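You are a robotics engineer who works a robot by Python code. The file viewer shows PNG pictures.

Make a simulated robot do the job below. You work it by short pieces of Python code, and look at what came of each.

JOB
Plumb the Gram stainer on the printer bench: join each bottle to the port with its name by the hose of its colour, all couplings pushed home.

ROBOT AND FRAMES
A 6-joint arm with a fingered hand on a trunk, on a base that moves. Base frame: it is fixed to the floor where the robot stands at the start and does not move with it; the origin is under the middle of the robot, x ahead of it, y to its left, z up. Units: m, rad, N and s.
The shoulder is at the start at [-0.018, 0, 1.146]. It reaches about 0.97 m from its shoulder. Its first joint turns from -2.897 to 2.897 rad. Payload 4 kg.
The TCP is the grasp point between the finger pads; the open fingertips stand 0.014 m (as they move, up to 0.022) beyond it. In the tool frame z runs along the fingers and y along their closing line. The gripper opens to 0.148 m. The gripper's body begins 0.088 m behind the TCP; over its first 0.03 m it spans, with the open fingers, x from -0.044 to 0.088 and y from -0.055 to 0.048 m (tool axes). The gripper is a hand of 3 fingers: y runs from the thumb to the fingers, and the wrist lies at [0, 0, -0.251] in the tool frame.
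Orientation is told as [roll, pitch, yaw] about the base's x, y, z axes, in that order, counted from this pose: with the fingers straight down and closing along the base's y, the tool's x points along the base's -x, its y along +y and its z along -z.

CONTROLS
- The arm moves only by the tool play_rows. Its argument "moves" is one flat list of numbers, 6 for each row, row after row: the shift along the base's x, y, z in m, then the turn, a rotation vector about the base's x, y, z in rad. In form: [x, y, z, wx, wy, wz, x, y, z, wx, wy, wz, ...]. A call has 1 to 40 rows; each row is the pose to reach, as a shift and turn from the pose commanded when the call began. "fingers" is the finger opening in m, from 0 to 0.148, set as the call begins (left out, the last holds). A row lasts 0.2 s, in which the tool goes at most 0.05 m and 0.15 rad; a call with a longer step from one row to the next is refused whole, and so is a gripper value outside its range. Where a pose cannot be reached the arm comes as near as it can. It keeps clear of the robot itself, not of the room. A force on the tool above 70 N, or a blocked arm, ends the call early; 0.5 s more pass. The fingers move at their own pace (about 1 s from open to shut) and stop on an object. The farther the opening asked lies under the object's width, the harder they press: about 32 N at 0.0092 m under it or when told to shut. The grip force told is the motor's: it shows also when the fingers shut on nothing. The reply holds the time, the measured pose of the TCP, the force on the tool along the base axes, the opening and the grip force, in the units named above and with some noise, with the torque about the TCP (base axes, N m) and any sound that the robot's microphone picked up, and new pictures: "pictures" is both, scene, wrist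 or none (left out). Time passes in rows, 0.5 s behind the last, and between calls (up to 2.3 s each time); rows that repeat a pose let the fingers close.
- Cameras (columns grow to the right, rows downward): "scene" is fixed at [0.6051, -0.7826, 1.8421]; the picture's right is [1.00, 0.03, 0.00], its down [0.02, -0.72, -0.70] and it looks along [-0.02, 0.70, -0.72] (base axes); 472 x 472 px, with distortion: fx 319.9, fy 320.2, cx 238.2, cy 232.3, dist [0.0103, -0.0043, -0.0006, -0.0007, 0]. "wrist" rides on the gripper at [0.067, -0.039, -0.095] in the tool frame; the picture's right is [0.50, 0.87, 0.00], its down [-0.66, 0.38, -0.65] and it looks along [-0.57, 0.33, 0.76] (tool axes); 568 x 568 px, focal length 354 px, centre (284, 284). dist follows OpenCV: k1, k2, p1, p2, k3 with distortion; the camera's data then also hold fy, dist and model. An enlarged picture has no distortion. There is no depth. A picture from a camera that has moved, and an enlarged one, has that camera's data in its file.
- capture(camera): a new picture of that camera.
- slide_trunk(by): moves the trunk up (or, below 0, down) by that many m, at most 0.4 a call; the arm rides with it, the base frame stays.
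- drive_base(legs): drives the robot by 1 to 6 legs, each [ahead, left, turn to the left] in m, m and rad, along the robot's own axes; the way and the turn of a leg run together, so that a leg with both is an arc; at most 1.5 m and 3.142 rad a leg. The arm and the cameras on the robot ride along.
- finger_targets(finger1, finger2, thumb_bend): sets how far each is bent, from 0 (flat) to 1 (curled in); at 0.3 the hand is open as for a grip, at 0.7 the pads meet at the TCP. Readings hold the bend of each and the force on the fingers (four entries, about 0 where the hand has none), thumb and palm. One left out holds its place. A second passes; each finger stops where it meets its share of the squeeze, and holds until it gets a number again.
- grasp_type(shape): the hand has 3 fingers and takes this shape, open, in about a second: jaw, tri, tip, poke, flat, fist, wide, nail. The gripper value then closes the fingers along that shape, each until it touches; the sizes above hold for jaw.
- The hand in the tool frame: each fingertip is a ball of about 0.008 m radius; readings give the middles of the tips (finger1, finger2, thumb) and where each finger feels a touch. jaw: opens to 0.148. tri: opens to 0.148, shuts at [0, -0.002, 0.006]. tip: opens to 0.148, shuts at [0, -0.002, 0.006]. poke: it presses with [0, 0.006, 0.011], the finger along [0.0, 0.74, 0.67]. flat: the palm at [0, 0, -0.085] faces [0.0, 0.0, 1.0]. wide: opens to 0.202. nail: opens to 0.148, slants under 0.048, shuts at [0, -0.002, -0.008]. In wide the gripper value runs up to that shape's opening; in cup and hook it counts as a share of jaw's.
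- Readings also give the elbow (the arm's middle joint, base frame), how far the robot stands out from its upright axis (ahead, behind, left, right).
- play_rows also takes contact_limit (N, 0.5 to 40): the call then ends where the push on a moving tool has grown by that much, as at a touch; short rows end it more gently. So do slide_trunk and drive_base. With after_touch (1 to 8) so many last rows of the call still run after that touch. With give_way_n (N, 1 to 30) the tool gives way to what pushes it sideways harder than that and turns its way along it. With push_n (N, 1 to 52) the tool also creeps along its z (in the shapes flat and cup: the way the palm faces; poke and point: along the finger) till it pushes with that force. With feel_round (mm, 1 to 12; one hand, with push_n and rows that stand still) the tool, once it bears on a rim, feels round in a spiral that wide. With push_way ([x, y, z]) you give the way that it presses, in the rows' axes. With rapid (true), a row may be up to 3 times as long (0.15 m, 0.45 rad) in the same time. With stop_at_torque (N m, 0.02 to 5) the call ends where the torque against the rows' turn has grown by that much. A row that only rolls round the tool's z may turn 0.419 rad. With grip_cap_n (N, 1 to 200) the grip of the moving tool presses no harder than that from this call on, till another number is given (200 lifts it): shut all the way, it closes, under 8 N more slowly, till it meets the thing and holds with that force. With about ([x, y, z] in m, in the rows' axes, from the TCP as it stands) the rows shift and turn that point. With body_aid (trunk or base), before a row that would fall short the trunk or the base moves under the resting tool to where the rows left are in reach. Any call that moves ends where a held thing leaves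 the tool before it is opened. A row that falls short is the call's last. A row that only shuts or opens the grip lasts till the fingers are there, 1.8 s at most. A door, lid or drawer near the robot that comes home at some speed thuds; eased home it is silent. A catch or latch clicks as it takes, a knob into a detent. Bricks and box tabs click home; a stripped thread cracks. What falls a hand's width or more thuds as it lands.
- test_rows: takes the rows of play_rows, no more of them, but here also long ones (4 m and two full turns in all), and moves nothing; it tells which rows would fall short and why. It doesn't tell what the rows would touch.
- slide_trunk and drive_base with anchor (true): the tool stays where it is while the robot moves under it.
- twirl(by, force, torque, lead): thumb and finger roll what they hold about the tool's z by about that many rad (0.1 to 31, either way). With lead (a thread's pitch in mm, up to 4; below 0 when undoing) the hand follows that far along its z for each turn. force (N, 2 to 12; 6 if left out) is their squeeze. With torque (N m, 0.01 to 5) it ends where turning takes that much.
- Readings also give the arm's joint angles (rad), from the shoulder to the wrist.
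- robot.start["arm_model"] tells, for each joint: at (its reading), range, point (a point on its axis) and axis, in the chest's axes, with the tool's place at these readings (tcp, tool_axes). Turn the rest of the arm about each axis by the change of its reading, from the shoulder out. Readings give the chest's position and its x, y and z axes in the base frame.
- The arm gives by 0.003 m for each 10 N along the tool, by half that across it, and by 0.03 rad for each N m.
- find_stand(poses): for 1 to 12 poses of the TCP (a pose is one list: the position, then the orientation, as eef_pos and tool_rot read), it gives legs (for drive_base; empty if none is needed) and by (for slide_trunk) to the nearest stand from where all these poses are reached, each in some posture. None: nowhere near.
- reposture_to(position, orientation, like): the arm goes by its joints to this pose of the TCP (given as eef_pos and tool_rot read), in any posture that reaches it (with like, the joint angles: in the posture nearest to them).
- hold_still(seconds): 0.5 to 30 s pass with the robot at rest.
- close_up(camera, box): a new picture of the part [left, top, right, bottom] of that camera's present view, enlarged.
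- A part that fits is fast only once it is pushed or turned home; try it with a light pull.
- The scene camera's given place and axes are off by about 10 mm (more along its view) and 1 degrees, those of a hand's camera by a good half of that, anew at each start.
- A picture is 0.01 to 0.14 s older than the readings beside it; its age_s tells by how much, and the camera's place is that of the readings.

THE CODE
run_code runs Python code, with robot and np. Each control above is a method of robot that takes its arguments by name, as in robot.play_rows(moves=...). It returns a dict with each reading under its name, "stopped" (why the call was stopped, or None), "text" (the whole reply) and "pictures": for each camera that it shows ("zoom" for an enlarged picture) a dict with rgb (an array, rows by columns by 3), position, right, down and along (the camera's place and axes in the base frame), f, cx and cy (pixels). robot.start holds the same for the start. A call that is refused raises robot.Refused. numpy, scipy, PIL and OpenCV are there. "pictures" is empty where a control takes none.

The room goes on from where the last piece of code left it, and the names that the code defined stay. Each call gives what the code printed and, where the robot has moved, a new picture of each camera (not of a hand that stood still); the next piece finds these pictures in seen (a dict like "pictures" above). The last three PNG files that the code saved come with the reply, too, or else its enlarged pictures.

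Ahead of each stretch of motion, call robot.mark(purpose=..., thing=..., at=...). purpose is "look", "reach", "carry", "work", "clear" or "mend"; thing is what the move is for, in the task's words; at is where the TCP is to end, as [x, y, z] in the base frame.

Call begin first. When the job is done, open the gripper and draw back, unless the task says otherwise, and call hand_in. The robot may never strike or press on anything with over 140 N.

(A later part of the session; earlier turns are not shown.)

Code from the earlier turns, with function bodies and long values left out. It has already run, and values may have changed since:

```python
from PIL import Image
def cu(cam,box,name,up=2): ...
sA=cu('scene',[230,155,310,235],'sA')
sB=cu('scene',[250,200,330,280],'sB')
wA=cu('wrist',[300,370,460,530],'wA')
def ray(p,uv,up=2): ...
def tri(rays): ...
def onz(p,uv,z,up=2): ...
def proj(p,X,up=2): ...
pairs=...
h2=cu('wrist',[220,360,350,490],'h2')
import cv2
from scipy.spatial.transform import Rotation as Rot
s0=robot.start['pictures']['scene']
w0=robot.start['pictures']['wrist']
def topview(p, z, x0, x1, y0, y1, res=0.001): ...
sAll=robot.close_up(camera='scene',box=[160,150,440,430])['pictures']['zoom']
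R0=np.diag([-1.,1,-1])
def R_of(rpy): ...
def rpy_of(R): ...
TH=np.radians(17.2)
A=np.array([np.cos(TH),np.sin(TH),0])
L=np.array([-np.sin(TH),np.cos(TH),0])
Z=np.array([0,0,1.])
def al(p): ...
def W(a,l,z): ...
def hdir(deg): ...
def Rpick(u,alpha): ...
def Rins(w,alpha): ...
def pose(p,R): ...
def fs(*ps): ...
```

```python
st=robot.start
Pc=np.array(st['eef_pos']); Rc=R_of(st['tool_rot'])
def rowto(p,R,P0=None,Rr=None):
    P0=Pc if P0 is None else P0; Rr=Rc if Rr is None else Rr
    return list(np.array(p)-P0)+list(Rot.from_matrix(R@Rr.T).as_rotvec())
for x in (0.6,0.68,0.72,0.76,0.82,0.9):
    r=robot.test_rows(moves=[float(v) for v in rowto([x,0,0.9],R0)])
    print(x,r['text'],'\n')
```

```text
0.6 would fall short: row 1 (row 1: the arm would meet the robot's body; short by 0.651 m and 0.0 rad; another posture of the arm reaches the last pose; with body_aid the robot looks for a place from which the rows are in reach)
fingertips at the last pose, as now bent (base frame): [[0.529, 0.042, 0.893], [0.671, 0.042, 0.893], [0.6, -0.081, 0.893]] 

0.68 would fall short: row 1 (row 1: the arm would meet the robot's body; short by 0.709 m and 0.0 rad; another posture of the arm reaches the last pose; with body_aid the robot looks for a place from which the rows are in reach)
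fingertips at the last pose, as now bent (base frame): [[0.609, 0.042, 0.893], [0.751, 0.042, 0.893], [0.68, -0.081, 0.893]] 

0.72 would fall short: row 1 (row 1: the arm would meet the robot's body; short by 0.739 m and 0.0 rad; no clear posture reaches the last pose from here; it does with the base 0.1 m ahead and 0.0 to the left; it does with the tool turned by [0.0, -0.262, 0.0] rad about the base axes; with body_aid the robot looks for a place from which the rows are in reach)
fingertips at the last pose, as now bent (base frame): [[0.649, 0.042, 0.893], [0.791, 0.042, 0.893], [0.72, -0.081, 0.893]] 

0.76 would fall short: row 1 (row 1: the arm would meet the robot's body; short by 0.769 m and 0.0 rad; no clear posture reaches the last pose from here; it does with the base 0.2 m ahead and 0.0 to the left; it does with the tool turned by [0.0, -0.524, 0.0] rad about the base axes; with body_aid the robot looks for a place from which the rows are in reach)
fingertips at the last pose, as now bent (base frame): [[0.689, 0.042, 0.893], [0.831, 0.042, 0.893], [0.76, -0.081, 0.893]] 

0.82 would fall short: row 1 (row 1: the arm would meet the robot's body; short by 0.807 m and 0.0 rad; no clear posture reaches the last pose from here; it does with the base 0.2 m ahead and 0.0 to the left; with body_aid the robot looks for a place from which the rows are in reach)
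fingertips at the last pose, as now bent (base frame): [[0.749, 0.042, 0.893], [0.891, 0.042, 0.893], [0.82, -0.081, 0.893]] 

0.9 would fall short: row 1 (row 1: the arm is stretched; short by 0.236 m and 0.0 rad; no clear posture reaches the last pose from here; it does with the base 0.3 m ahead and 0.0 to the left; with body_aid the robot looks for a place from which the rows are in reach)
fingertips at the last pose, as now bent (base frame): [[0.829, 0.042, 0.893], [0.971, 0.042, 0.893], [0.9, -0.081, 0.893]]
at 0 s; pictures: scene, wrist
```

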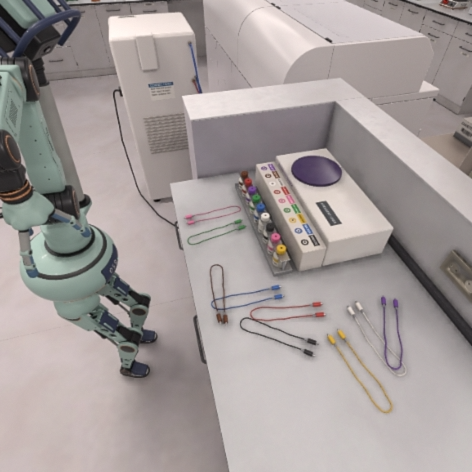

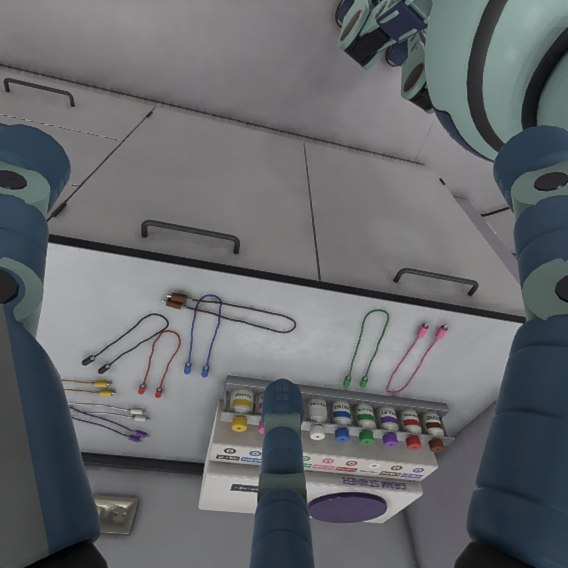

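```python
for uv in [(50,243),(280,281),(522,323)]:
    print('edge',al(onz(w0,uv,0.897,1)))
am=st['arm_model']
JQ0=np.array(am['at']); JP=np.array(am['point']); JA=np.array(am['axis']); JR=np.array(am['range'])
JA=np.array([a/np.linalg.norm(a) if np.linalg.norm(a)>0 else a for a in JA])
T0p=np.array(am['tcp']); T0R=np.array(am['tool_axes']).T
u_,_,v_=np.linalg.svd(T0R); T0R=u_@v_
def fk(q,ch):
    R=np.eye(3);t=np.zeros(3);ax=[];pt=[]
    for i in range(7):
        ax.append(R@JA[i]);pt.append(R@JP[i]+t)
        Ri=Rot.from_rotvec(JA[i]*(q[i]-JQ0[i])).as_matrix()
        t=t+R@(JP[i]-Ri@JP[i]);R=R@Ri
    cp,cR=ch
    return cp+cR@(R@T0p+t),cR@R@T0R,[cR@a for a in ax],[cp+cR@p for p in pt]
def ik(p,R,q,ch,it=60):
    q=np.array(q,float)
    for k in range(it):
        P,Rr,ax,pt=fk(q,ch)
        e=np.r_[p-P,0.3*Rot.from_matrix(R@Rr.T).as_rotvec()]
        if np.linalg.norm(e)<1e-5: break
        J=np.array([np.r_[np.cross(a,P-o),0.3*a] for a,o in zip(ax,pt)]).T
        dq=J.T@np.linalg.solve(J@J.T+1e-4*np.eye(6),e)
        m=np.abs(dq).max()
        q+=dq*min(1,0.3/m)
    return q,np.linalg.norm(e)
def chest(r): return np.array(r['chest position']),np.array(r['chest axes']).T
def chest_at(a,l,hd):
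    Rz=Rot.from_euler('z',hd).as_matrix(); cp,cR=chest(st)
    return W(a,l,0)+Rz@cp,Rz@cR
print(fk(st['joint angles'],chest(st))[:2])
ch=chest_at(0.08,-0.05,TH)
qn=[0,0.8,0,1.2,0,0.8,0]
def chk(n,p,R,ch=ch,q=qn):
    best=None
    for q7 in (0,2,-2):
        qq=np.array(q,float);qq[6]=q7
        qq,e=ik(np.array(p),R,qq,ch)
        qq=(qq+np.pi)%(2*np.pi)-np.pi
        if best is None or e<best[1]-1e-4: best=(qq,e)
    print(n,np.round(best[0],2),round(best[1],4))
chk('green',[0.585,0.165,0.9],Rpick(hdir(25),45))
chk('pink',[0.37,0.19,0.9],Rpick(hdir(200),45))
chk('blue',[0.71,-0.13,0.9],Rpick(hdir(10),45))
chk('red',[0.845,-0.2,0.9],Rpick(hdir(5),45))
chk('black',[0.81,-0.33,0.9],Rpick(hdir(-15),45))
chk('brown',[0.54,-0.25,0.9],Rpick(hdir(-85),45))
for i in (0,4,8):
  for al_ in (45,25):
    chk('port%d %d'%(i,al_),W(0.775,0.203-0.0572*i,1.035),Rins(-A,al_))
    chk('bot%d %d'%(i,al_),W(0.686,0.203-0.0572*i,1.02),Rins(-A,al_))
```

```text
edge [ 0.3544 -0.6055  0.897 ]
edge [ 0.3508 -0.2378  0.897 ]
edge [0.3512 0.2338 0.897 ]
(array([ 0.1292, -0.2737,  1.2647]), array([[-1.    ,  0.0002,  0.0007],
       [ 0.0002,  1.    , -0.0012],
       [-0.0007, -0.0012, -1.    ]]))
green [-0.03  0.59  0.    2.26  3.01  0.6   0.03] 0.0
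pink [-0.24  0.81  0.    1.65  0.12  1.36  0.13] 0.0
blue [0.57 0.73 0.   1.89 2.27 0.47 0.53] 0.0
red [ 0.6   0.99  0.    1.26 -1.7  -0.31 -1.67] 0.0
black [ 0.72  0.99  0.    1.28 -1.6  -0.16 -1.6 ] 0.0
brown [ 0.39  0.68  0.    1.98 -1.35  0.75 -0.54] 0.0
port0 45 [-0.45  0.69  0.    1.42 -1.07  0.4   1.33] 0.0
bot0 45 [-0.52  0.54  0.    1.76 -1.54  0.4   1.88] 0.0
port0 25 [-0.41  0.82  0.    1.   -0.28  0.83  0.54] 0.0
bot0 25 [-0.47  0.6   0.    1.47 -0.41  0.62  0.75] 0.0
port4 45 [-0.05  0.55  0.    1.67 -0.83  0.05  0.86] 0.0
bot4 45 [-0.06  0.4   0.    2.01  0.27 -0.17 -0.23] 0.0
port4 25 [-0.04  0.65  0.    1.3  -0.04  0.64  0.07] 0.0
bot4 25 [-0.05  0.45  0.    1.72 -0.06  0.43  0.1 ] 0.0
port8 45 [ 0.37  0.64  0.    1.51  1.13  0.32 -1.35] 0.0
bot8 45 [ 0.43  0.49  0.    1.85  1.71  0.34 -2.  ] 0.0
port8 25 [ 0.33  0.75  0.    1.12  0.25  0.76 -0.47] 0.0
bot8 25 [ 0.38  0.55  0.    1.56  0.38  0.56 -0.66] 0.0
at 0 s; pictures: none, as the robot has not moved
```

```python
LOG=[]
last={}
def upd(r,show=True):
    global last,Pc,Rc
    last=r
    if show:
        print('t',r['clock'],'stop',r['stopped'],'pos',np.array(r['eef_pos']),'al',al(np.array(r['eef_pos'])),'rpy',r['tool_rot'],'F',r['force'],'w',r['width'],'gf',r['gripper_force'])
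    LOG.append({k:v for k,v in r.items() if k!='pictures'})
    return r
def sync(r=None):
    global Pc,Rc
    r=last if r is None else r
    Pc=np.array(r['eef_pos']);Rc=R_of(r['tool_rot'])
d=W(0.078,-0.08,0); v=Rot.from_euler('z',-TH/2).apply(d)
robot.mark(purpose='reach',thing='green hose',at=[0.585,0.16,0.9])
r=upd(robot.drive_base(legs=[[float(v[0]),float(v[1]),float(TH)]])); sync()
print(r['text'])
```

```text
t 1.7 stop None pos [ 0.3037 -0.2743  1.2633] al [ 0.209  -0.3518  1.2633] rpy [-0.001, 0.0, 0.295] F [-0.2, 0.2, -0.7] w 0.1479 gf 0.0
clock: 1.7
eef_pos: [0.3037, -0.2743, 1.2633]
tool_rot: [-0.001, 0.0, 0.295]
force: [-0.2, 0.2, -0.7]
torque: [-0.03, 0.0, 0.02]
width: 0.1479
gripper_force: 0.0
shape: jaw
bend: [0.3, 0.3, 0.3]
finger forces: [0.1, 0.0, 0.0, 0.0, 0.0, 0.0]
fingertips: [[0.071, 0.0417, 0.0068], [-0.0715, 0.0412, 0.0063], [0.0002, -0.0827, 0.0057]]
joint angles: [1.199, -0.246, 0.0, 1.899, 0.103, 1.45, -2.78]
elbow: [0.087, -0.001, 1.5198]
trunk travel left (down, up): [-0.293, 0.024]
robot x, y, heading: [0.0954, -0.0536, 0.298]
stands out: [0.26, 0.262, 0.351, 0.364]
chest position: [0.0542, -0.0656, 1.1487]
chest axes: [[0.9511, 0.2888, -0.1097], [-0.2905, 0.9569, 0.0003], [0.1051, 0.0316, 0.994]]
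at 2 s; pictures: scene, wrist
```

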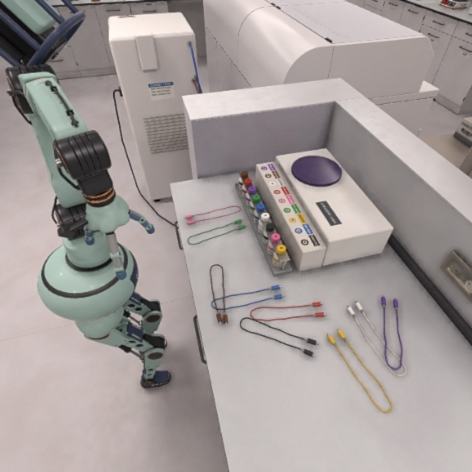

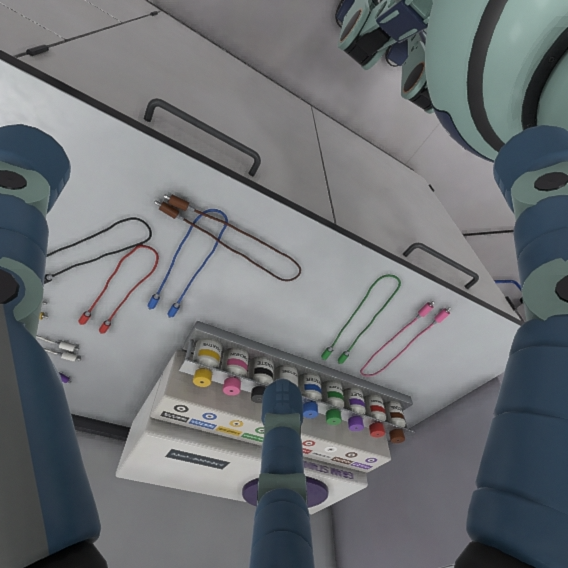

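```python
import time
BOT=['brown','red','violet','green','blue','white','black','pink','yellow']
PORT=['violet','brown','white','red','pink','green','yellow','blue','black']
H={}
b0=np.array([0.5934,0.4025,0.9975]);b8=np.array([0.7306,-0.0346,0.9955])
p0=np.array([0.6803,0.4232,1.0091]);p8=np.array([0.8127,-0.0163,1.0077])
for i in range(9):
    H['b_'+BOT[i]]=b0+(b8-b0)*i/8; H['p_'+PORT[i]]=p0+(p8-p0)*i/8
def zoom_at(cam,base,X,half):
    uv=proj(base,X,1); n=base['rgb'].shape[0]
    if not(0<uv[0]<n and 0<uv[1]<n): return None
    x0=int(np.clip(round(uv[0]-half),0,n-2*half)); y0=int(np.clip(round(uv[1]-half),0,n-2*half))
    return robot.close_up(camera=cam,box=[x0,y0,x0+2*half,y0+2*half])['pictures']['zoom']
def sheet(ims,name,cols=3,size=None):
    ims=[np.ascontiguousarray(i) for i in ims]
    if size: ims=[cv2.resize(i,(size,size),interpolation=cv2.INTER_CUBIC) for i in ims]
    h=max(i.shape[0] for i in ims);w=max(i.shape[1] for i in ims);rows=(len(ims)+cols-1)//cols
    S=np.zeros((rows*h,cols*w,3),np.uint8)
    for k,i in enumerate(ims): S[(k//cols)*h:(k//cols)*h+i.shape[0],(k%cols)*w:(k%cols)*w+i.shape[1]]=i
    Image.fromarray(S).save(name+'.png')
t=time.time()
w1=robot.capture(camera='wrist')['pictures']['wrist']
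wD=cu('wrist',[290,350,430,490],'wD')
wE=cu('wrist',[160,330,290,460],'wE')
wF=cu('wrist',[300,270,400,370],'wF')
print(time.time()-t, wD['position'],wE['position'],wF['position'],wD['along'],wE['along'])
```

```text
wD {'f': 1434.2, 'cx': -24.3, 'cy': -267.8, 'rgb': (568, 568, 3)}
wE {'f': 1544.5, 'cx': 541.8, 'cy': -201.0, 'rgb': (568, 568, 3)}
wF {'f': 2007.8, 'cx': -90.9, 'cy': 79.5, 'rgb': (568, 568, 3)}
4.661677122116089 [ 0.2505 -0.3326  1.3566] [ 0.2505 -0.3326  1.3566] [ 0.2505 -0.3326  1.3566] [ 0.4455  0.4781 -0.7569] [ 0.4455  0.4781 -0.7569]
at 2 s; pictures: wD.png, wE.png, wF.png
```

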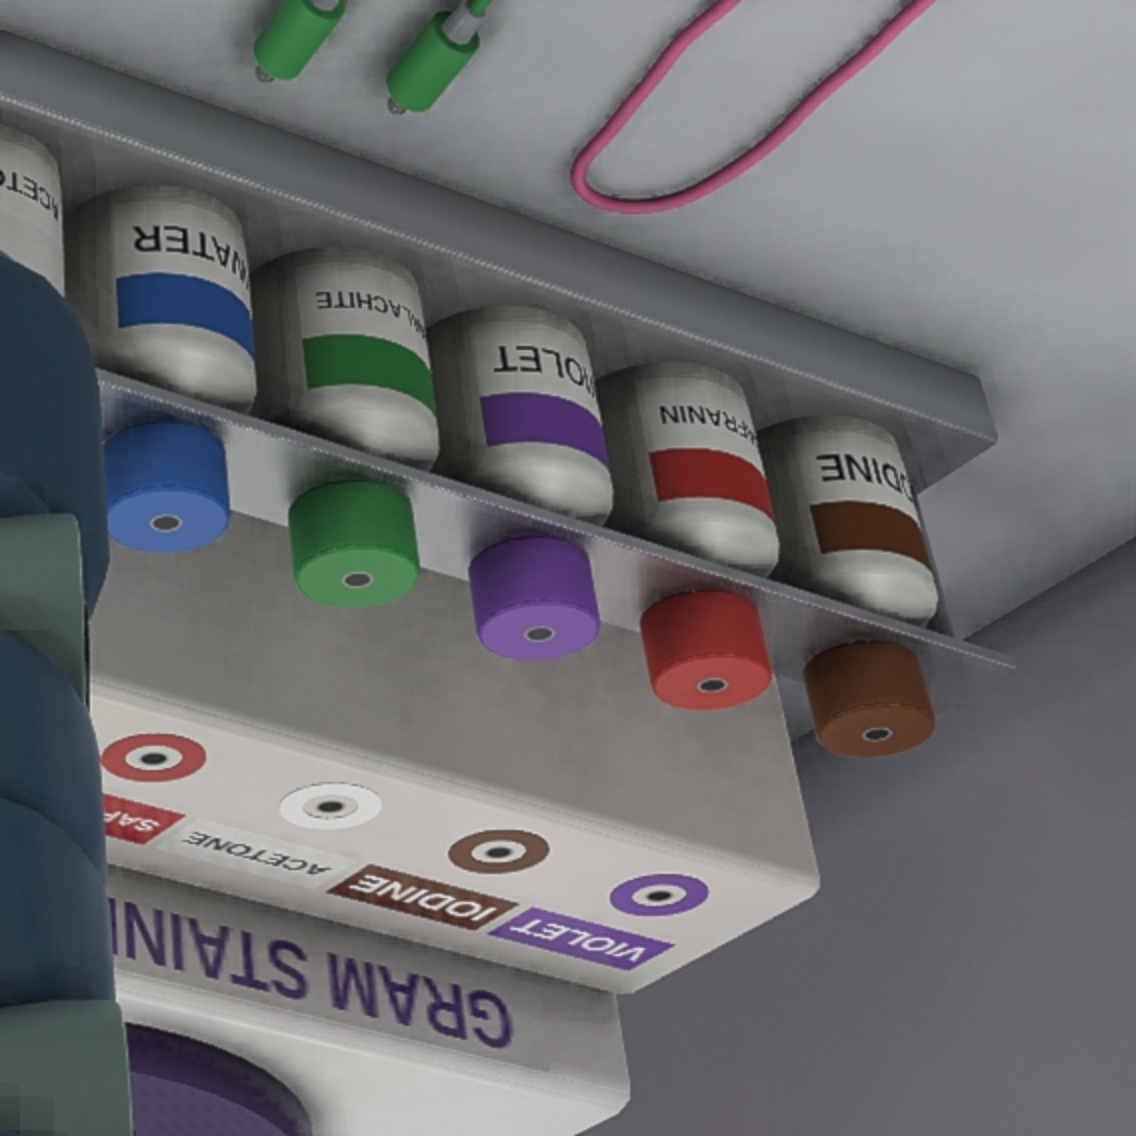

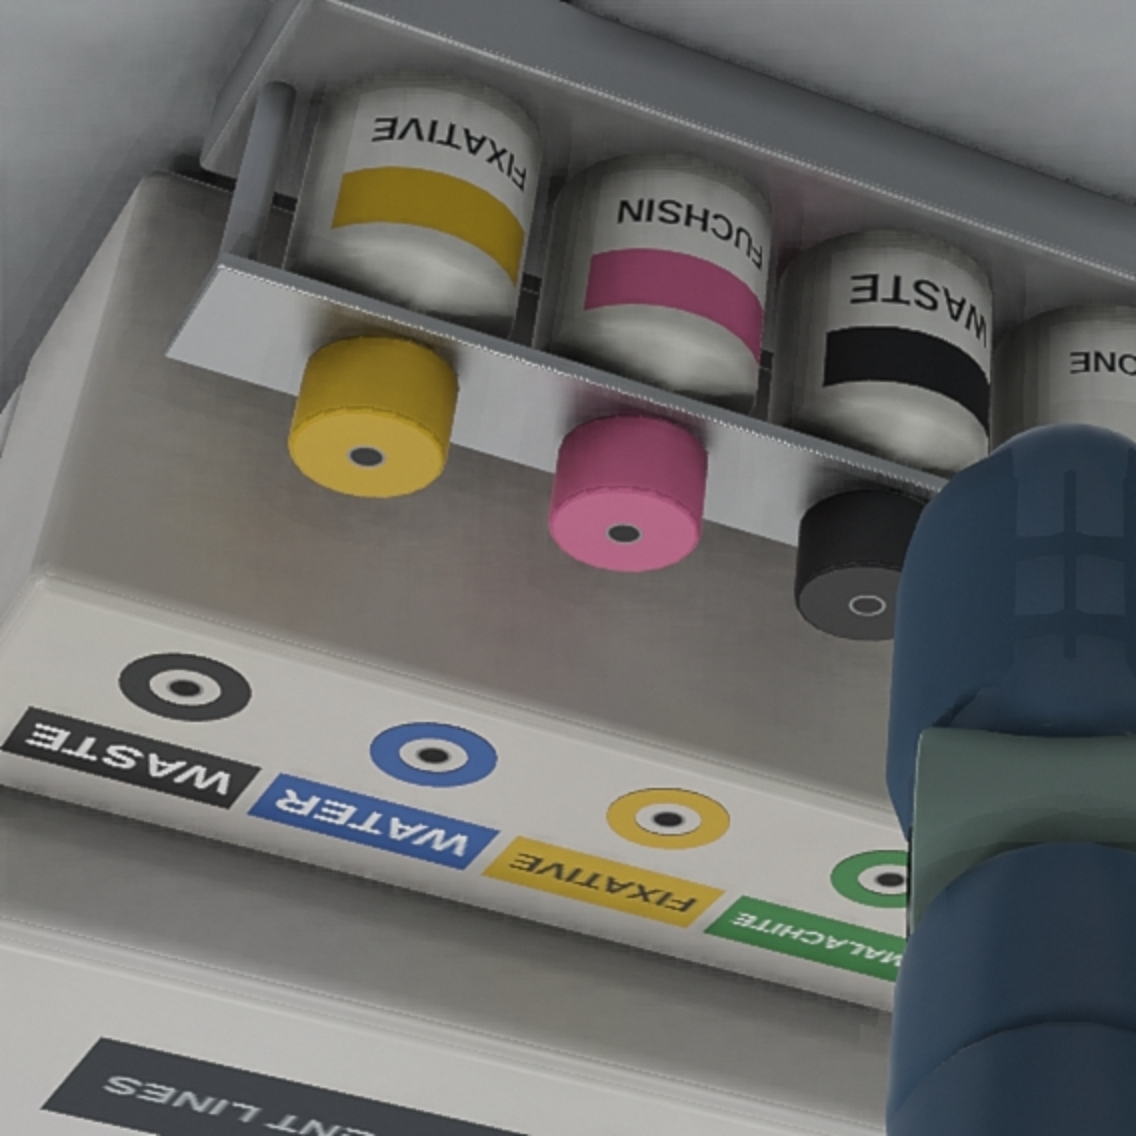

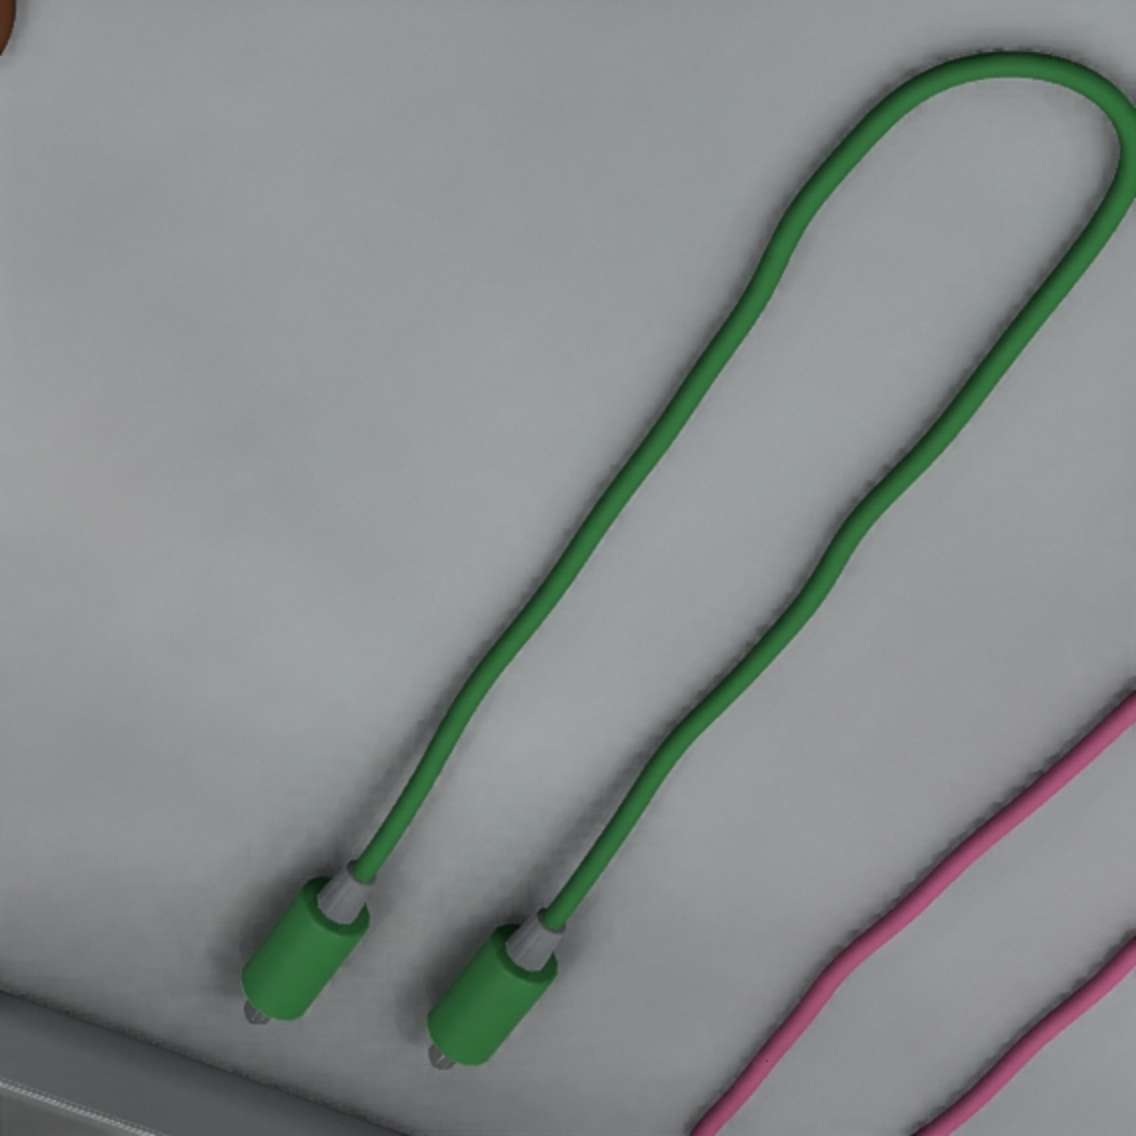

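```python
from scipy.optimize import least_squares
OBS=[]
def iswrist(p): return abs(p['position'][2]-1.8421)>1e-3 or abs(p['position'][0]-0.6051)>1e-3
def camR(p):
    R=np.column_stack([p['right'],p['down'],p['along']]);u,_,v=np.linalg.svd(R);return u@v
def addobs(p,d,up=2,sig=None):
    for n,uv in d.items():
        OBS.append(dict(n=n,w=iswrist(p),o=np.array(p['position']),R=camR(p),xy=np.array([(uv[0]/up-p['cx'])/p['f'],(uv[1]/up-p['cy'])/p['f']]),sig=sig or 0.0005,view=tuple(np.round(p['position'],4))))
for k,v in pairs.items():
    for p,uv in v: addobs(p,{k:uv},sig=0.0005 if k[1]=='_' else 0.0012)
addobs(sA,{'b_black':(477,831),'p_yellow':(739,767),'p_blue':(807,892)})
addobs(sB,{'b_blue':(126,68),'b_white':(181,180),'b_black':(240,300),'b_pink':(303,428),'b_yellow':(370,564),'p_green':(437,119),'p_yellow':(502,236),'p_blue':(571,362),'p_black':(645,496)})
addobs(h2,{'b_yellow':(167,597),'p_black':(88,795),'p_blue':(310,818),'b_white':(852,671),'b_blue':(1071,694),'p_pink':(946,883)})
addobs(wD,{'b_blue':(165,523),'b_green':(357,580),'b_violet':(539,634),'b_red':(712,685),'b_brown':(877,734),'p_red':(154,758),'p_white':(330,806),'p_brown':(498,852),'p_violet':(659,895)})
addobs(wE,{'b_yellow':(366,456),'b_pink':(624,533),'b_black':(867,605),'p_black':(185,687),'p_blue':(433,755),'p_yellow':(668,819),'p_green':(889,880)})
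addobs(wF,{'g2':(361,874),'g1':(552,923)},sig=0.0012)
CAL={'s':np.zeros(6),'w':np.zeros(6)}
PTS={}
def corr(o,R,c): return o+R@c[:3],R@Rot.from_rotvec(c[3:]).as_matrix()
def fix(p):
    o,R=corr(np.array(p['position']),camR(p),CAL['w' if iswrist(p) else 's'])
    q=dict(p);q.update(position=o,right=R[:,0],down=R[:,1],along=R[:,2]);return q
TOOLOBS=[]
def bundle(verbose=True):
    names=sorted({o['n'] for o in OBS}); views=sorted({o['view'] for o in OBS if o['w']})
    for n in names:
        if n not in PTS:
            PTS[n]=H[n].copy() if n in H else tri([(o['o'],o['R']@np.r_[o['xy'],1]/np.linalg.norm(np.r_[o['xy'],1])) for o in OBS if o['n']==n])[0]
    ni=np.array([names.index(o['n']) for o in OBS]); w=np.array([o['w'] for o in OBS]); vi=np.array([views.index(o['view']) if o['w'] else len(views) for o in OBS])
    O=np.array([o['o'] for o in OBS]);RR=np.array([o['R'] for o in OBS]);XY=np.array([o['xy'] for o in OBS]);SG=np.array([o['sig'] for o in OBS])
    def res(x,raw=False):
        cs,cw=x[:6],x[6:12];P=x[12:12+3*len(names)].reshape(-1,3);V=x[12+3*len(names):].reshape(-1,6)
        C=np.where(w[:,None],cw,cs)+np.vstack([V,np.zeros(6)])[vi]
        X=np.einsum('nji,nj->ni',RR,P[ni]-O)-C[:,:3]
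        X=Rot.from_rotvec(C[:,3:]).inv().apply(X)
        e=(X[:,:2]/X[:,2:]-XY)
        if raw: return e
        out=[(e/SG[:,None]).ravel(),cs/np.array([.01,.01,.015,.017,.017,.017]),cw/np.array([.005,.005,.008,.01,.01,.01]),(V/np.array([.0004]*3+[.001]*3)).ravel()]
        for Xc,xy,sg in TOOLOBS:
            Y=Rot.from_rotvec(cw[3:]).inv().apply(Xc-cw[:3]); out.append((Y[:2]/Y[2]-xy)/sg)
        for pre in ('b_','p_'):
            zz=np.array([P[i,2] for i,n in enumerate(names) if n[:2]==pre]); out.append((zz-zz.mean())/0.0002)
        return np.concatenate(out)
    x0=np.r_[CAL['s'],CAL['w'],np.concatenate([PTS[n] for n in names]),np.zeros(6*len(views))]
    s=least_squares(res,x0,x_scale=0.001,loss='soft_l1',f_scale=2)
    CAL['s'],CAL['w']=s.x[:6],s.x[6:12]
    for i,n in enumerate(names): PTS[n]=s.x[12+3*i:15+3*i]
    for n in H: H[n]=PTS.get(n,H[n])
    if verbose:
        cov=np.linalg.inv(s.jac.T@s.jac);sd=np.sqrt(np.diag(cov))
        print('scene',CAL['s'],sd[:6]);print('wrist',CAL['w'],sd[6:12]);e=res(s.x,True);print('rms',np.sqrt((e**2).mean()),'max',np.abs(e).max(),OBS[int(np.abs(e).max(1).argmax())]['n'])
        if verbose>1:
            for i,n in enumerate(names): print(n,PTS[n],al(PTS[n]),sd[12+3*i:15+3*i])
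    return s
s=bundle(2)
```

```text
scene [-0.0005 -0.0027  0.0121 -0.0039 -0.0046  0.0047] [0.0075 0.0062 0.0113 0.0049 0.0061 0.0064]
wrist [-0.0007 -0.0021 -0.0065 -0.0047  0.0028 -0.0018] [0.0041 0.0046 0.0066 0.0044 0.0044 0.0049]
rms 0.00013563999654858758 max 0.0005263275910960888 p_green
b_black [0.6885 0.0703 1.002 ] [ 0.6785 -0.1365  1.002 ] [0.005  0.0043 0.0076]
b_blue [0.6545 0.1788 1.002 ] [ 0.6781 -0.0228  1.002 ] [0.0049 0.0042 0.0076]
b_brown [0.5864 0.3961 1.0021] [0.6773 0.2049 1.0021] [0.005  0.0049 0.0076]
b_green [0.6374 0.2331 1.002 ] [0.6779 0.0342 1.002 ] [0.0049 0.0043 0.0076]
b_pink [0.7056 0.016  1.002 ] [ 0.6788 -0.1933  1.002 ] [0.0051 0.0044 0.0076]
b_red [0.6033 0.3418 1.002 ] [0.6774 0.1481 1.002 ] [0.005  0.0046 0.0076]
b_violet [0.6204 0.2875 1.002 ] [0.6777 0.0912 1.002 ] [0.0049 0.0044 0.0076]
b_white [0.6715 0.1245 1.0021] [ 0.6783 -0.0796  1.0021] [0.005  0.0043 0.0076]
b_yellow [ 0.7226 -0.0384  1.002 ] [ 0.6789 -0.2504  1.002 ] [0.0052 0.0046 0.0076]
bl1 [ 0.6829 -0.1437  0.9076] [ 0.6098 -0.3392  0.9076] [0.0053 0.005  0.008 ]
bl2 [ 0.6907 -0.1808  0.9078] [ 0.6063 -0.377   0.9078] [0.0054 0.0051 0.008 ]
g1 [0.5432 0.1761 0.9072] [0.571  0.0076 0.9072] [0.0045 0.0044 0.0079]
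g2 [0.5597 0.1417 0.9072] [ 0.5766 -0.0301  0.9072] [0.0046 0.0043 0.0079]
p_black [ 0.8029 -0.0209  1.0145] [ 0.7608 -0.2574  1.0145] [0.0059 0.0049 0.0078]
p_blue [0.7865 0.0337 1.0145] [ 0.7613 -0.2004  1.0145] [0.0057 0.0048 0.0078]
p_brown [0.6882 0.3607 1.0145] [0.7641 0.1411 1.0145] [0.0056 0.005  0.0078]
p_green [0.7539 0.1429 1.0145] [ 0.7624 -0.0865  1.0145] [0.0056 0.0046 0.0078]
p_pink [0.7373 0.1971 1.0145] [ 0.7626 -0.0297  1.0145] [0.0055 0.0046 0.0078]
p_red [0.7208 0.2517 1.0145] [0.763  0.0273 1.0145] [0.0055 0.0047 0.0078]
p_violet [0.6717 0.4149 1.0145] [0.7644 0.1978 1.0145] [0.0056 0.0052 0.0078]
p_white [0.7046 0.306  1.0145] [0.7635 0.084  1.0145] [0.0055 0.0048 0.0078]
p_yellow [0.7703 0.0883 1.0145] [ 0.7619 -0.1434  1.0145] [0.0056 0.0047 0.0078]
r1 [ 0.8154 -0.2035  0.9073] [ 0.7188 -0.4355  0.9073] [0.0063 0.0058 0.0083]
r2 [ 0.8196 -0.2404  0.9073] [ 0.7119 -0.472   0.9073] [0.0064 0.0059 0.0083]
at 2 s; pictures: none, as the robot has not moved
```

```python
def Rz(deg): return Rot.from_euler('z',np.radians(deg)).as_matrix()
DEL={'t':0,'f1':-120,'f2':120}
def unit(v): return np.array(v)/np.linalg.norm(v)
def iks(p,R,ch=None):
    ch=ch or chest(last); out=[]
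    az=-np.arctan2(*((ch[1].T@(np.array(p)-0.251*R[:,2]-ch[0]))[[1,0]]))
    for q5,q6 in ((0,0.8),(0,-0.8),(1.5,0.8),(-1.5,0.8),(1.5,-0.8),(-1.5,-0.8)):
        for q7 in (0,2.1,-2.1):
            q,e=ik(np.array(p),R,[az,0.6,0,1.6,q5,q6,q7],ch,40)
            q=(q+np.pi)%(2*np.pi)-np.pi
            if e<1e-3 and q[3]>0 and abs(q[0]-az)<1 and not any(np.abs(q-o).max()<0.05 for o in out): out.append(q)
        if len(out)>=2: break
    return out
def inlim(q,m=0.0): return all((q[i]>=JR[i,0]+m and q[i]<=JR[i,1]-m) for i in (0,1,3,4,5,6))
def showik(n,p,R,ch=None):
    print(n,[(np.round(q[[0,1,3,4,5,6]],2).tolist(),inlim(q)) for q in iks(p,R,ch)])
zt=0.900
fF=fix(wF); fA=fix(sA)
g2tip=tri([ray(fF,(255,1013)),ray(fA,(188,836))])[0]; print(g2tip,PTS['g2'],np.linalg.norm(g2tip-PTS['g2']))
u=g2tip-PTS['g2'];u[2]=0;u=unit(u);print(np.degrees(np.arctan2(u[1],u[0])))
for k in DEL:
    showik('pick '+k,PTS['g2']+u*0.016+Z*0.06,Rpick(u,45)@Rz(DEL[k]))
    for wdeg in (0,40,-40):
        showik('   ins %s %d'%(k,wdeg),H['p_green']+Z*0.03,Rins(Rz(wdeg)@-A,35)@Rz(DEL[k]))
```

```text
[0.5976 0.1594 0.908 ] [0.5597 0.1417 0.9072] 0.041823295435495206
24.999066569037385
pick t [([-0.08, 0.37, 2.33, 3.06, 0.46, 0.02], False), ([-0.08, 0.37, 2.33, -0.08, -0.46, -3.12], False)]
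   ins t 0 [([0.01, 0.53, 1.56, 0.03, 0.33, -0.04], True), ([0.01, 0.53, 1.56, -3.12, -0.33, 3.11], False)]
   ins t 40 [([0.17, 0.64, 1.36, 0.73, 0.75, -1.34], True), ([0.17, 0.64, 1.36, -2.41, -0.75, 1.8], True)]
   ins t -40 [([-0.15, 0.63, 1.37, -0.73, 0.73, 1.32], True), ([-0.15, 0.63, 1.37, 2.41, -0.73, -1.82], True)]
pick f1 [([-0.08, 0.37, 2.33, 3.06, 0.46, -2.07], False), ([-0.08, 0.37, 2.33, -0.08, -0.46, 1.07], True)]
   ins f1 0 [([0.01, 0.53, 1.56, 0.03, 0.33, -2.13], True), ([0.01, 0.53, 1.56, -3.12, -0.33, 1.01], False)]
   ins f1 40 [([0.17, 0.64, 1.36, 0.73, 0.75, 2.85], True), ([0.17, 0.64, 1.36, -2.41, -0.75, -0.29], True)]
   ins f1 -40 [([-0.15, 0.63, 1.37, -0.73, 0.73, -0.77], True), ([-0.15, 0.63, 1.37, 2.41, -0.73, 2.37], True)]
pick f2 [([-0.08, 0.37, 2.33, -0.08, -0.46, -1.02], True), ([-0.08, 0.37, 2.33, 3.06, 0.46, 2.12], False)]
   ins f2 0 [([0.01, 0.53, 1.56, 0.03, 0.33, 2.06], True), ([0.01, 0.53, 1.56, -3.12, -0.33, -1.08], False)]
   ins f2 40 [([0.17, 0.64, 1.36, 0.73, 0.75, 0.75], True), ([0.17, 0.64, 1.36, -2.41, -0.75, -2.39], True)]
   ins f2 -40 [([-0.15, 0.63, 1.37, -0.73, 0.73, -2.87], True), ([-0.15, 0.63, 1.37, 2.41, -0.73, 0.27], True)]
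at 2 s; pictures: none, as the robot has not moved
```

```python
wG=cu('wrist',[385,265,480,360],'wG')
sG=cu('scene',[170,185,250,265],'sG')
```

```text
wG {'f': 2113.5, 'cx': -603.9, 'cy': 113.6, 'rgb': (568, 568, 3)}
sG {'f': 1889.3, 'cx': 402.1, 'cy': 279.0, 'rgb': (472, 472, 3)}
at 2 s; pictures: wG.png, sG.png
```

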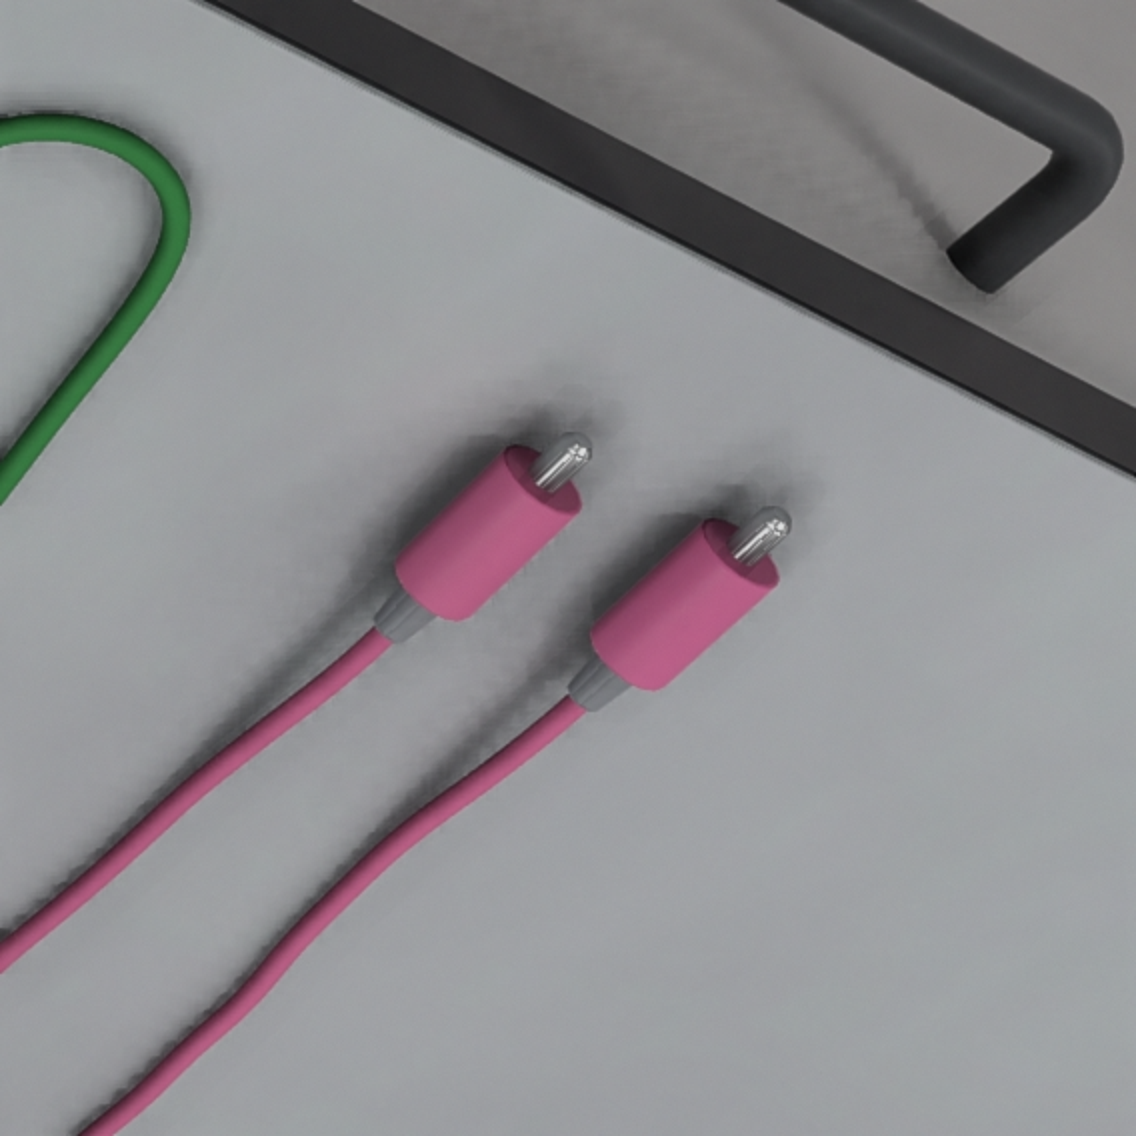

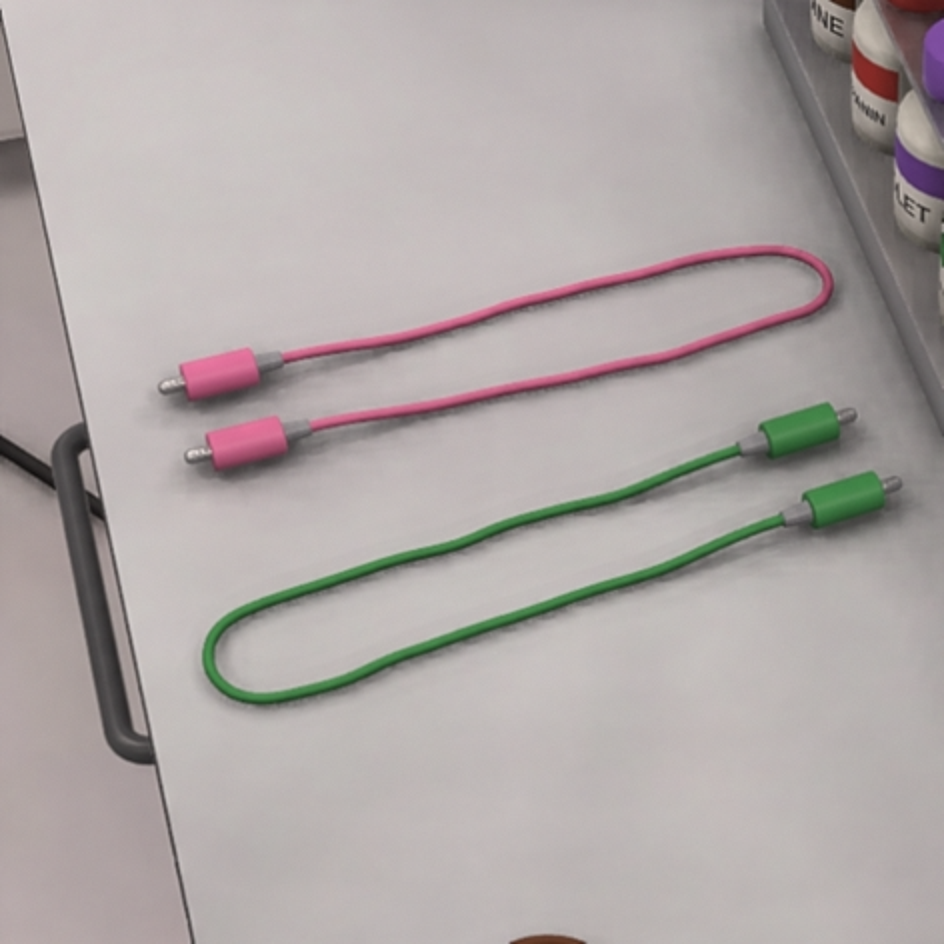

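```python
from scipy.spatial import ConvexHull
PR,PL=0.0075,0.028
def basis(d):
    a=np.cross(d,[0,0,1.]) if abs(d[2])<0.9 else np.cross(d,[1.,0,0]); a=unit(a); return a,np.cross(d,a)
def projN(p,X):
    r=np.asarray(X)-p['position'];z=r@p['along']
    return np.stack([(r@p['right'])/z*p['f']+p['cx'],(r@p['down'])/z*p['f']+p['cy']],-1)
ANG=np.linspace(0,2*np.pi,48,endpoint=False)
def cylpts(c,d,R,s0,s1):
    a,b=basis(d);ring=R*(np.outer(np.cos(ANG),a)+np.outer(np.sin(ANG),b))
    return np.vstack([c+d*s0+ring,c+d*s1+ring])
def sil(p,c,d,R=None,Lb=None):
    R=R or PR;Lb=Lb or PL
    return ConvexHull(projN(p,cylpts(c,d,R,-Lb/2,Lb/2)))
def sdist(h,pts): return (pts@h.equations[:,:2].T+h.equations[:,2]).max(1)
def colmask(rgb,col):
    im=cv2.GaussianBlur(rgb,(0,0),0.8); hsv=cv2.cvtColor(im,cv2.COLOR_RGB2HSV).astype(float); h,s,v=hsv[...,0]*2,hsv[...,1]/255,hsv[...,2]/255
    def hh(c,w): return np.abs((h-c+180)%360-180)<w
    if col=='pink': return hh(332,18)&(s>0.27)
    if col=='green': return hh(130,25)&(s>0.38)
    if col=='blue': return hh(217,9)&(s>0.55)&(v>0.3)
    if col=='red': return hh(0,12)&(s>0.4)
    if col=='yellow': return hh(45,12)&(s>0.42)
    if col=='violet': return hh(272,18)&(s>0.33)
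    if col=='brown': return hh(18,14)&(s>0.33)
    if col=='black': return (v<0.27)&(s<0.25)
    if col=='white': return (v>0.74)&(s<0.15)
def fingermask(rgb):
    hsv=cv2.cvtColor(cv2.GaussianBlur(rgb,(0,0),1),cv2.COLOR_RGB2HSV).astype(float); h,s,v=hsv[...,0]*2,hsv[...,1]/255,hsv[...,2]/255
    return ((np.abs(h-207)<12)&(s>0.25)&(v<0.55))
def bodycontour(p,col,c,d,mask=None,occl=True):
    m=(colmask(p['rgb'],col) if mask is None else mask).astype(np.uint8)
    pix=p['f']/((c-p['position'])@p['along'])
    k=max(3,int(pix*0.001))|1
    m=cv2.morphologyEx(m,cv2.MORPH_OPEN,cv2.getStructuringElement(cv2.MORPH_ELLIPSE,(k,k)))
    n,lab,stt,cen=cv2.connectedComponentsWithStats(m)
    uv=projN(p,c); dt=cv2.distanceTransform(m,cv2.DIST_L2,3)
    cand=[i for i in range(1,n) if dt[lab==i].max()>0.0028*pix]
    if not cand: return np.zeros((0,2))
    i=min(cand,key=lambda i:np.linalg.norm(cen[i]-uv))
    cs,_=cv2.findContours((lab==i).astype(np.uint8),cv2.RETR_EXTERNAL,cv2.CHAIN_APPROX_NONE)
    pts=max(cs,key=len)[:,0,:]
    N=m.shape[0]; ok=(pts>1).all(1)&(pts<N-2).all(1)
    if occl and col!='blue':
        fm=cv2.dilate(fingermask(p['rgb']).astype(np.uint8),np.ones((9,9),np.uint8)); ok&=fm[pts[:,1],pts[:,0]]==0
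    pts=pts[ok]+0.5
    return pts[::max(1,len(pts)//200)]
def fitplug(views,c,d,size=False,zfix=None,prior=None):
    a,b=basis(d)
    def un(x): return c+x[:3],unit(d+a*x[3]/0.02+b*x[4]/0.02),PR+(x[5] if size else 0),PL+(x[6] if size else 0)
    def res(x):
        C,D,R,Lb=un(x);o=[]
        for p,pts in views:
            if len(pts)==0: continue
            pix=p['f']/((C-p['position'])@p['along']); o.append((sdist(sil(p,C,D,R,Lb),pts)+0.5)/pix*1000*np.sqrt(100/len(pts)))
        if zfix is not None: o.append([(C[2]-zfix)*3000,D[2]*100])
        if prior is not None: o.append(prior(C,D))
        o.append(x*10)
        return np.concatenate(o)
    x=np.zeros(7)
    for fsc,loss in ((1.0,'soft_l1'),(0.3,'cauchy'),(0.12,'cauchy')):
        x=least_squares(res,x,x_scale=0.001,loss=loss,f_scale=fsc,diff_step=None).x
    return un(x)+(float(np.median(np.abs(res(x)))),)
PIN=0.009
def drawplug(p,c,d,pts=None,im=None,colr=(255,255,0)):
    im=np.ascontiguousarray(p['rgb'].copy()) if im is None else im
    for h in (sil(p,c,d),ConvexHull(projN(p,cylpts(c,d,0.0027,PL/2,PL/2+PIN)))):
        cv2.polylines(im,[np.round((h.points[h.vertices]-0.5)*16).astype(np.int32)],True,colr,1,cv2.LINE_AA,4)
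    if pts is not None:
        for q in pts[::3]: cv2.circle(im,(int(q[0]),int(q[1])),1,(0,255,255),-1)
    return im
fG,fS=fix(wG),fix(sG)
res=[]
for uw,us in (((490,535),(246,443)),((685,605),(218,374))):
    c=tri([ray(fG,uw),ray(fS,us)])[0]; d=hdir(200)
    V=[(p,bodycontour(p,'pink',c,d)) for p in (fG,fS)]
    o=fitplug(V,c,d,size=True);print(o,np.degrees(np.arctan2(o[1][1],o[1][0])));res.append(o)
sheet([drawplug(p,res[1][0],res[1][1],pts) for p,pts in V],'fit',2)
```

```text
(array([0.369 , 0.1739, 0.9071]), array([-0.8995, -0.4325,  0.0626]), np.float64(0.007010258374276475), np.float64(0.02545573904845874), 0.06511491031036207) -154.32118018171576
(array([0.3545, 0.2087, 0.9072]), array([-0.901 , -0.4302,  0.0564]), np.float64(0.007008439945204114), np.float64(0.02536544061222041), 0.06801222460658433) -154.47553981309406
at 2 s; pictures: fit.png
```

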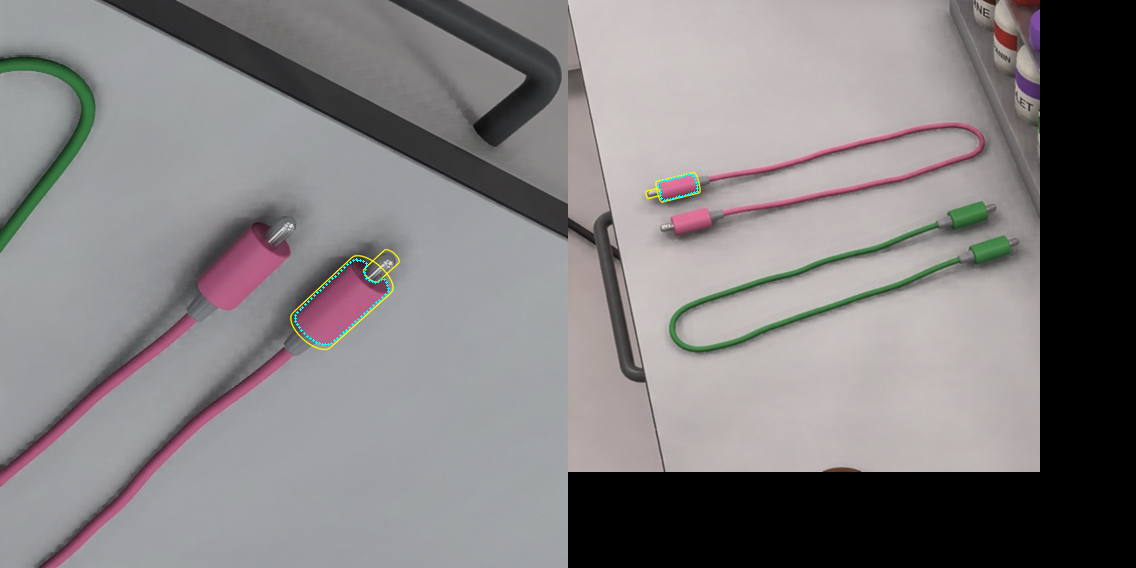

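```python
PR,PL=0.007,0.0255
from scipy.interpolate import CubicSpline, PchipInterpolator
def rv(Ra,Rb): return Rot.from_matrix(Ra@Rb.T).as_rotvec()
def resample(Ps,Rs,vmax=0.04,wmax=0.135,ease=True):
    Ps=np.array(Ps); RS=Rot.from_matrix(np.array(Rs))
    dp=np.linalg.norm(np.diff(Ps,axis=0),axis=1); dr=(RS[1:]*RS[:-1].inv()).magnitude()
    s=np.r_[0,np.cumsum(np.maximum(np.maximum(dp/vmax,dr/wmax),1e-9))]; S=s[-1]
    if ease and S>1.2:
        n=int(np.ceil(S+1.3)); wts=np.ones(n); wts[0]=0.5; wts[-1]=0.35
        if n>3: wts[-2]=0.85
    else:
        n=max(1,int(np.ceil(S))); wts=np.ones(n)
    t=np.cumsum(wts)/wts.sum()*S; t[-1]=S
    from scipy.spatial.transform import Slerp
    P=np.array([np.interp(t,s,Ps[:,k]) for k in range(3)]).T; R=Slerp(s,RS)(np.clip(t,0,S)).as_matrix()
    return list(zip(P,R))
def bspl(Q,n=200):
    # corner-rounded path: quadratic B-spline with the inner waypoints as control points
    from scipy.interpolate import BSpline
    Q=np.array(Q);k=min(2,len(Q)-1); kn=np.r_[[0]*k,np.linspace(0,1,len(Q)-k+1),[1]*k]
    return BSpline(kn,Q,k)(np.linspace(0,1,n))
def cpath(wps,**kw):
    Ps=[Pc]+[np.array(w[0]) for w in wps]; Rs=[Rc]+[w[1] for w in wps]
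    V=[np.r_[p,rv(R,Rc)] for p,R in zip(Ps,Rs)]; B=bspl(V)
    return resample(B[:,:3],Rot.from_rotvec(B[:,3:]).as_matrix()@Rc,**kw)
def jpath(qs,pe,Re,**kw):
    ch=chest(last); q0,_=ik(Pc,Rc,last['joint angles'],ch)
    B=bspl([q0]+list(qs),120); F=[fk(q,ch)[:2] for q in B]
    e0=np.r_[Pc-F[0][0],rv(Rc,F[0][1])]; e1=np.r_[pe-F[-1][0],rv(Re,F[-1][1])]
    Ps=[];Rs=[]
    for t,(p,R) in zip(np.linspace(0,1,len(F)),F):
        e=e0*(1-t)+e1*t; Ps.append(p+e[:3]); Rs.append(Rot.from_rotvec(e[3:]).as_matrix()@R)
    return resample(Ps,Rs,**kw)
def torows(path): return [float(x) for p,R in path for x in np.r_[p-Pc,rv(R,Rc)]]
def trace(path,every=3):
    ch=chest(last);q=np.array(last['joint angles'])
    for i,(p,R) in enumerate(path):
        q,e=ik(p,R,q,ch)
        if every and (i%every==0 or i==len(path)-1 or not inlim(q,0.03) or e>1e-3): print(i,np.round(al(p),3),'wr',np.round(al(p-0.251*R[:,2]),2),np.round(q[[0,1,3,4,5,6]],2),'' if inlim(q,0.03) and e<1e-3 else 'LIMIT')
    return q
def test(path):
    t=robot.test_rows(moves=torows(path[:40]))['text'].split('\n')[0]; print(len(path),'rows:',t); return t
def play(path,show=True,**kw):
    global Pc,Rc
    while path:
        part,path=path[:40],path[40:]
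        r=upd(robot.play_rows(moves=torows(part),**kw),show)
        if r['stopped'] or 'push_n' in kw or 'give_way_n' in kw: sync(); break
        Pc,Rc=part[-1][0].copy(),part[-1][1].copy()
        if np.linalg.norm(Pc-r['eef_pos'])>0.004: print('OFF',np.array(r['eef_pos'])-Pc); sync(); break
    return r
c,d=res[0][0],res[0][1]; u=unit([d[0],d[1],0]); plug=(c,u)
ALPHA=40; sg='f1'
def tcp_for(pinch,G,w,ztip=0.008): return pinch-G@np.array([0,(w/2+0.008)/2,ztip])
G=Rpick(u,ALPHA); Rt=G@Rz(DEL[sg])
pinch=c-u*(PL/2-0.005); pinch[2]=zt+0.008
pre=tcp_for(pinch,G,0.028)+Z*0.055
showik('pre',pre,Rt)
q1=[q for q in iks(pre,Rt) if inlim(q)][0]
q0=np.array(last['joint angles']); qm=(q0+q1)/2; qm[1]-=0.08
path=jpath([qm,q1],pre,Rt); trace(path); test(path)
```

```text
pre [([-0.3, 0.73, 1.57, 0.09, 1.6, -1.97], True), ([-0.3, 0.73, 1.57, -3.05, -1.6, 1.17], False)]
0 [ 0.227 -0.349  1.256] wr [ 0.23 -0.36  1.51] [ 1.14 -0.22  1.89  0.1   1.46 -2.75] 
3 [ 0.323 -0.308  1.207] wr [ 0.36 -0.35  1.45] [ 0.8  -0.02  1.81  0.1   1.49 -2.57] 
6 [ 0.396 -0.236  1.153] wr [ 0.47 -0.29  1.39] [ 0.5   0.16  1.75  0.1   1.52 -2.41] 
9 [ 0.437 -0.144  1.097] wr [ 0.56 -0.19  1.31] [ 0.23  0.35  1.69  0.1   1.55 -2.26] 
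12 [ 0.443 -0.044  1.039] wr [ 0.61 -0.06  1.23] [-0.03  0.53  1.63  0.09  1.57 -2.12] 
15 [0.416 0.048 0.983] wr [0.6  0.07 1.15] [-0.28  0.71  1.58  0.09  1.6  -1.99] 
16 [0.411 0.058 0.977] wr [0.6  0.09 1.14] [-0.3   0.73  1.57  0.09  1.6  -1.97] 
17 rows: every row is in reach
at 2 s; pictures: scene, wrist
```

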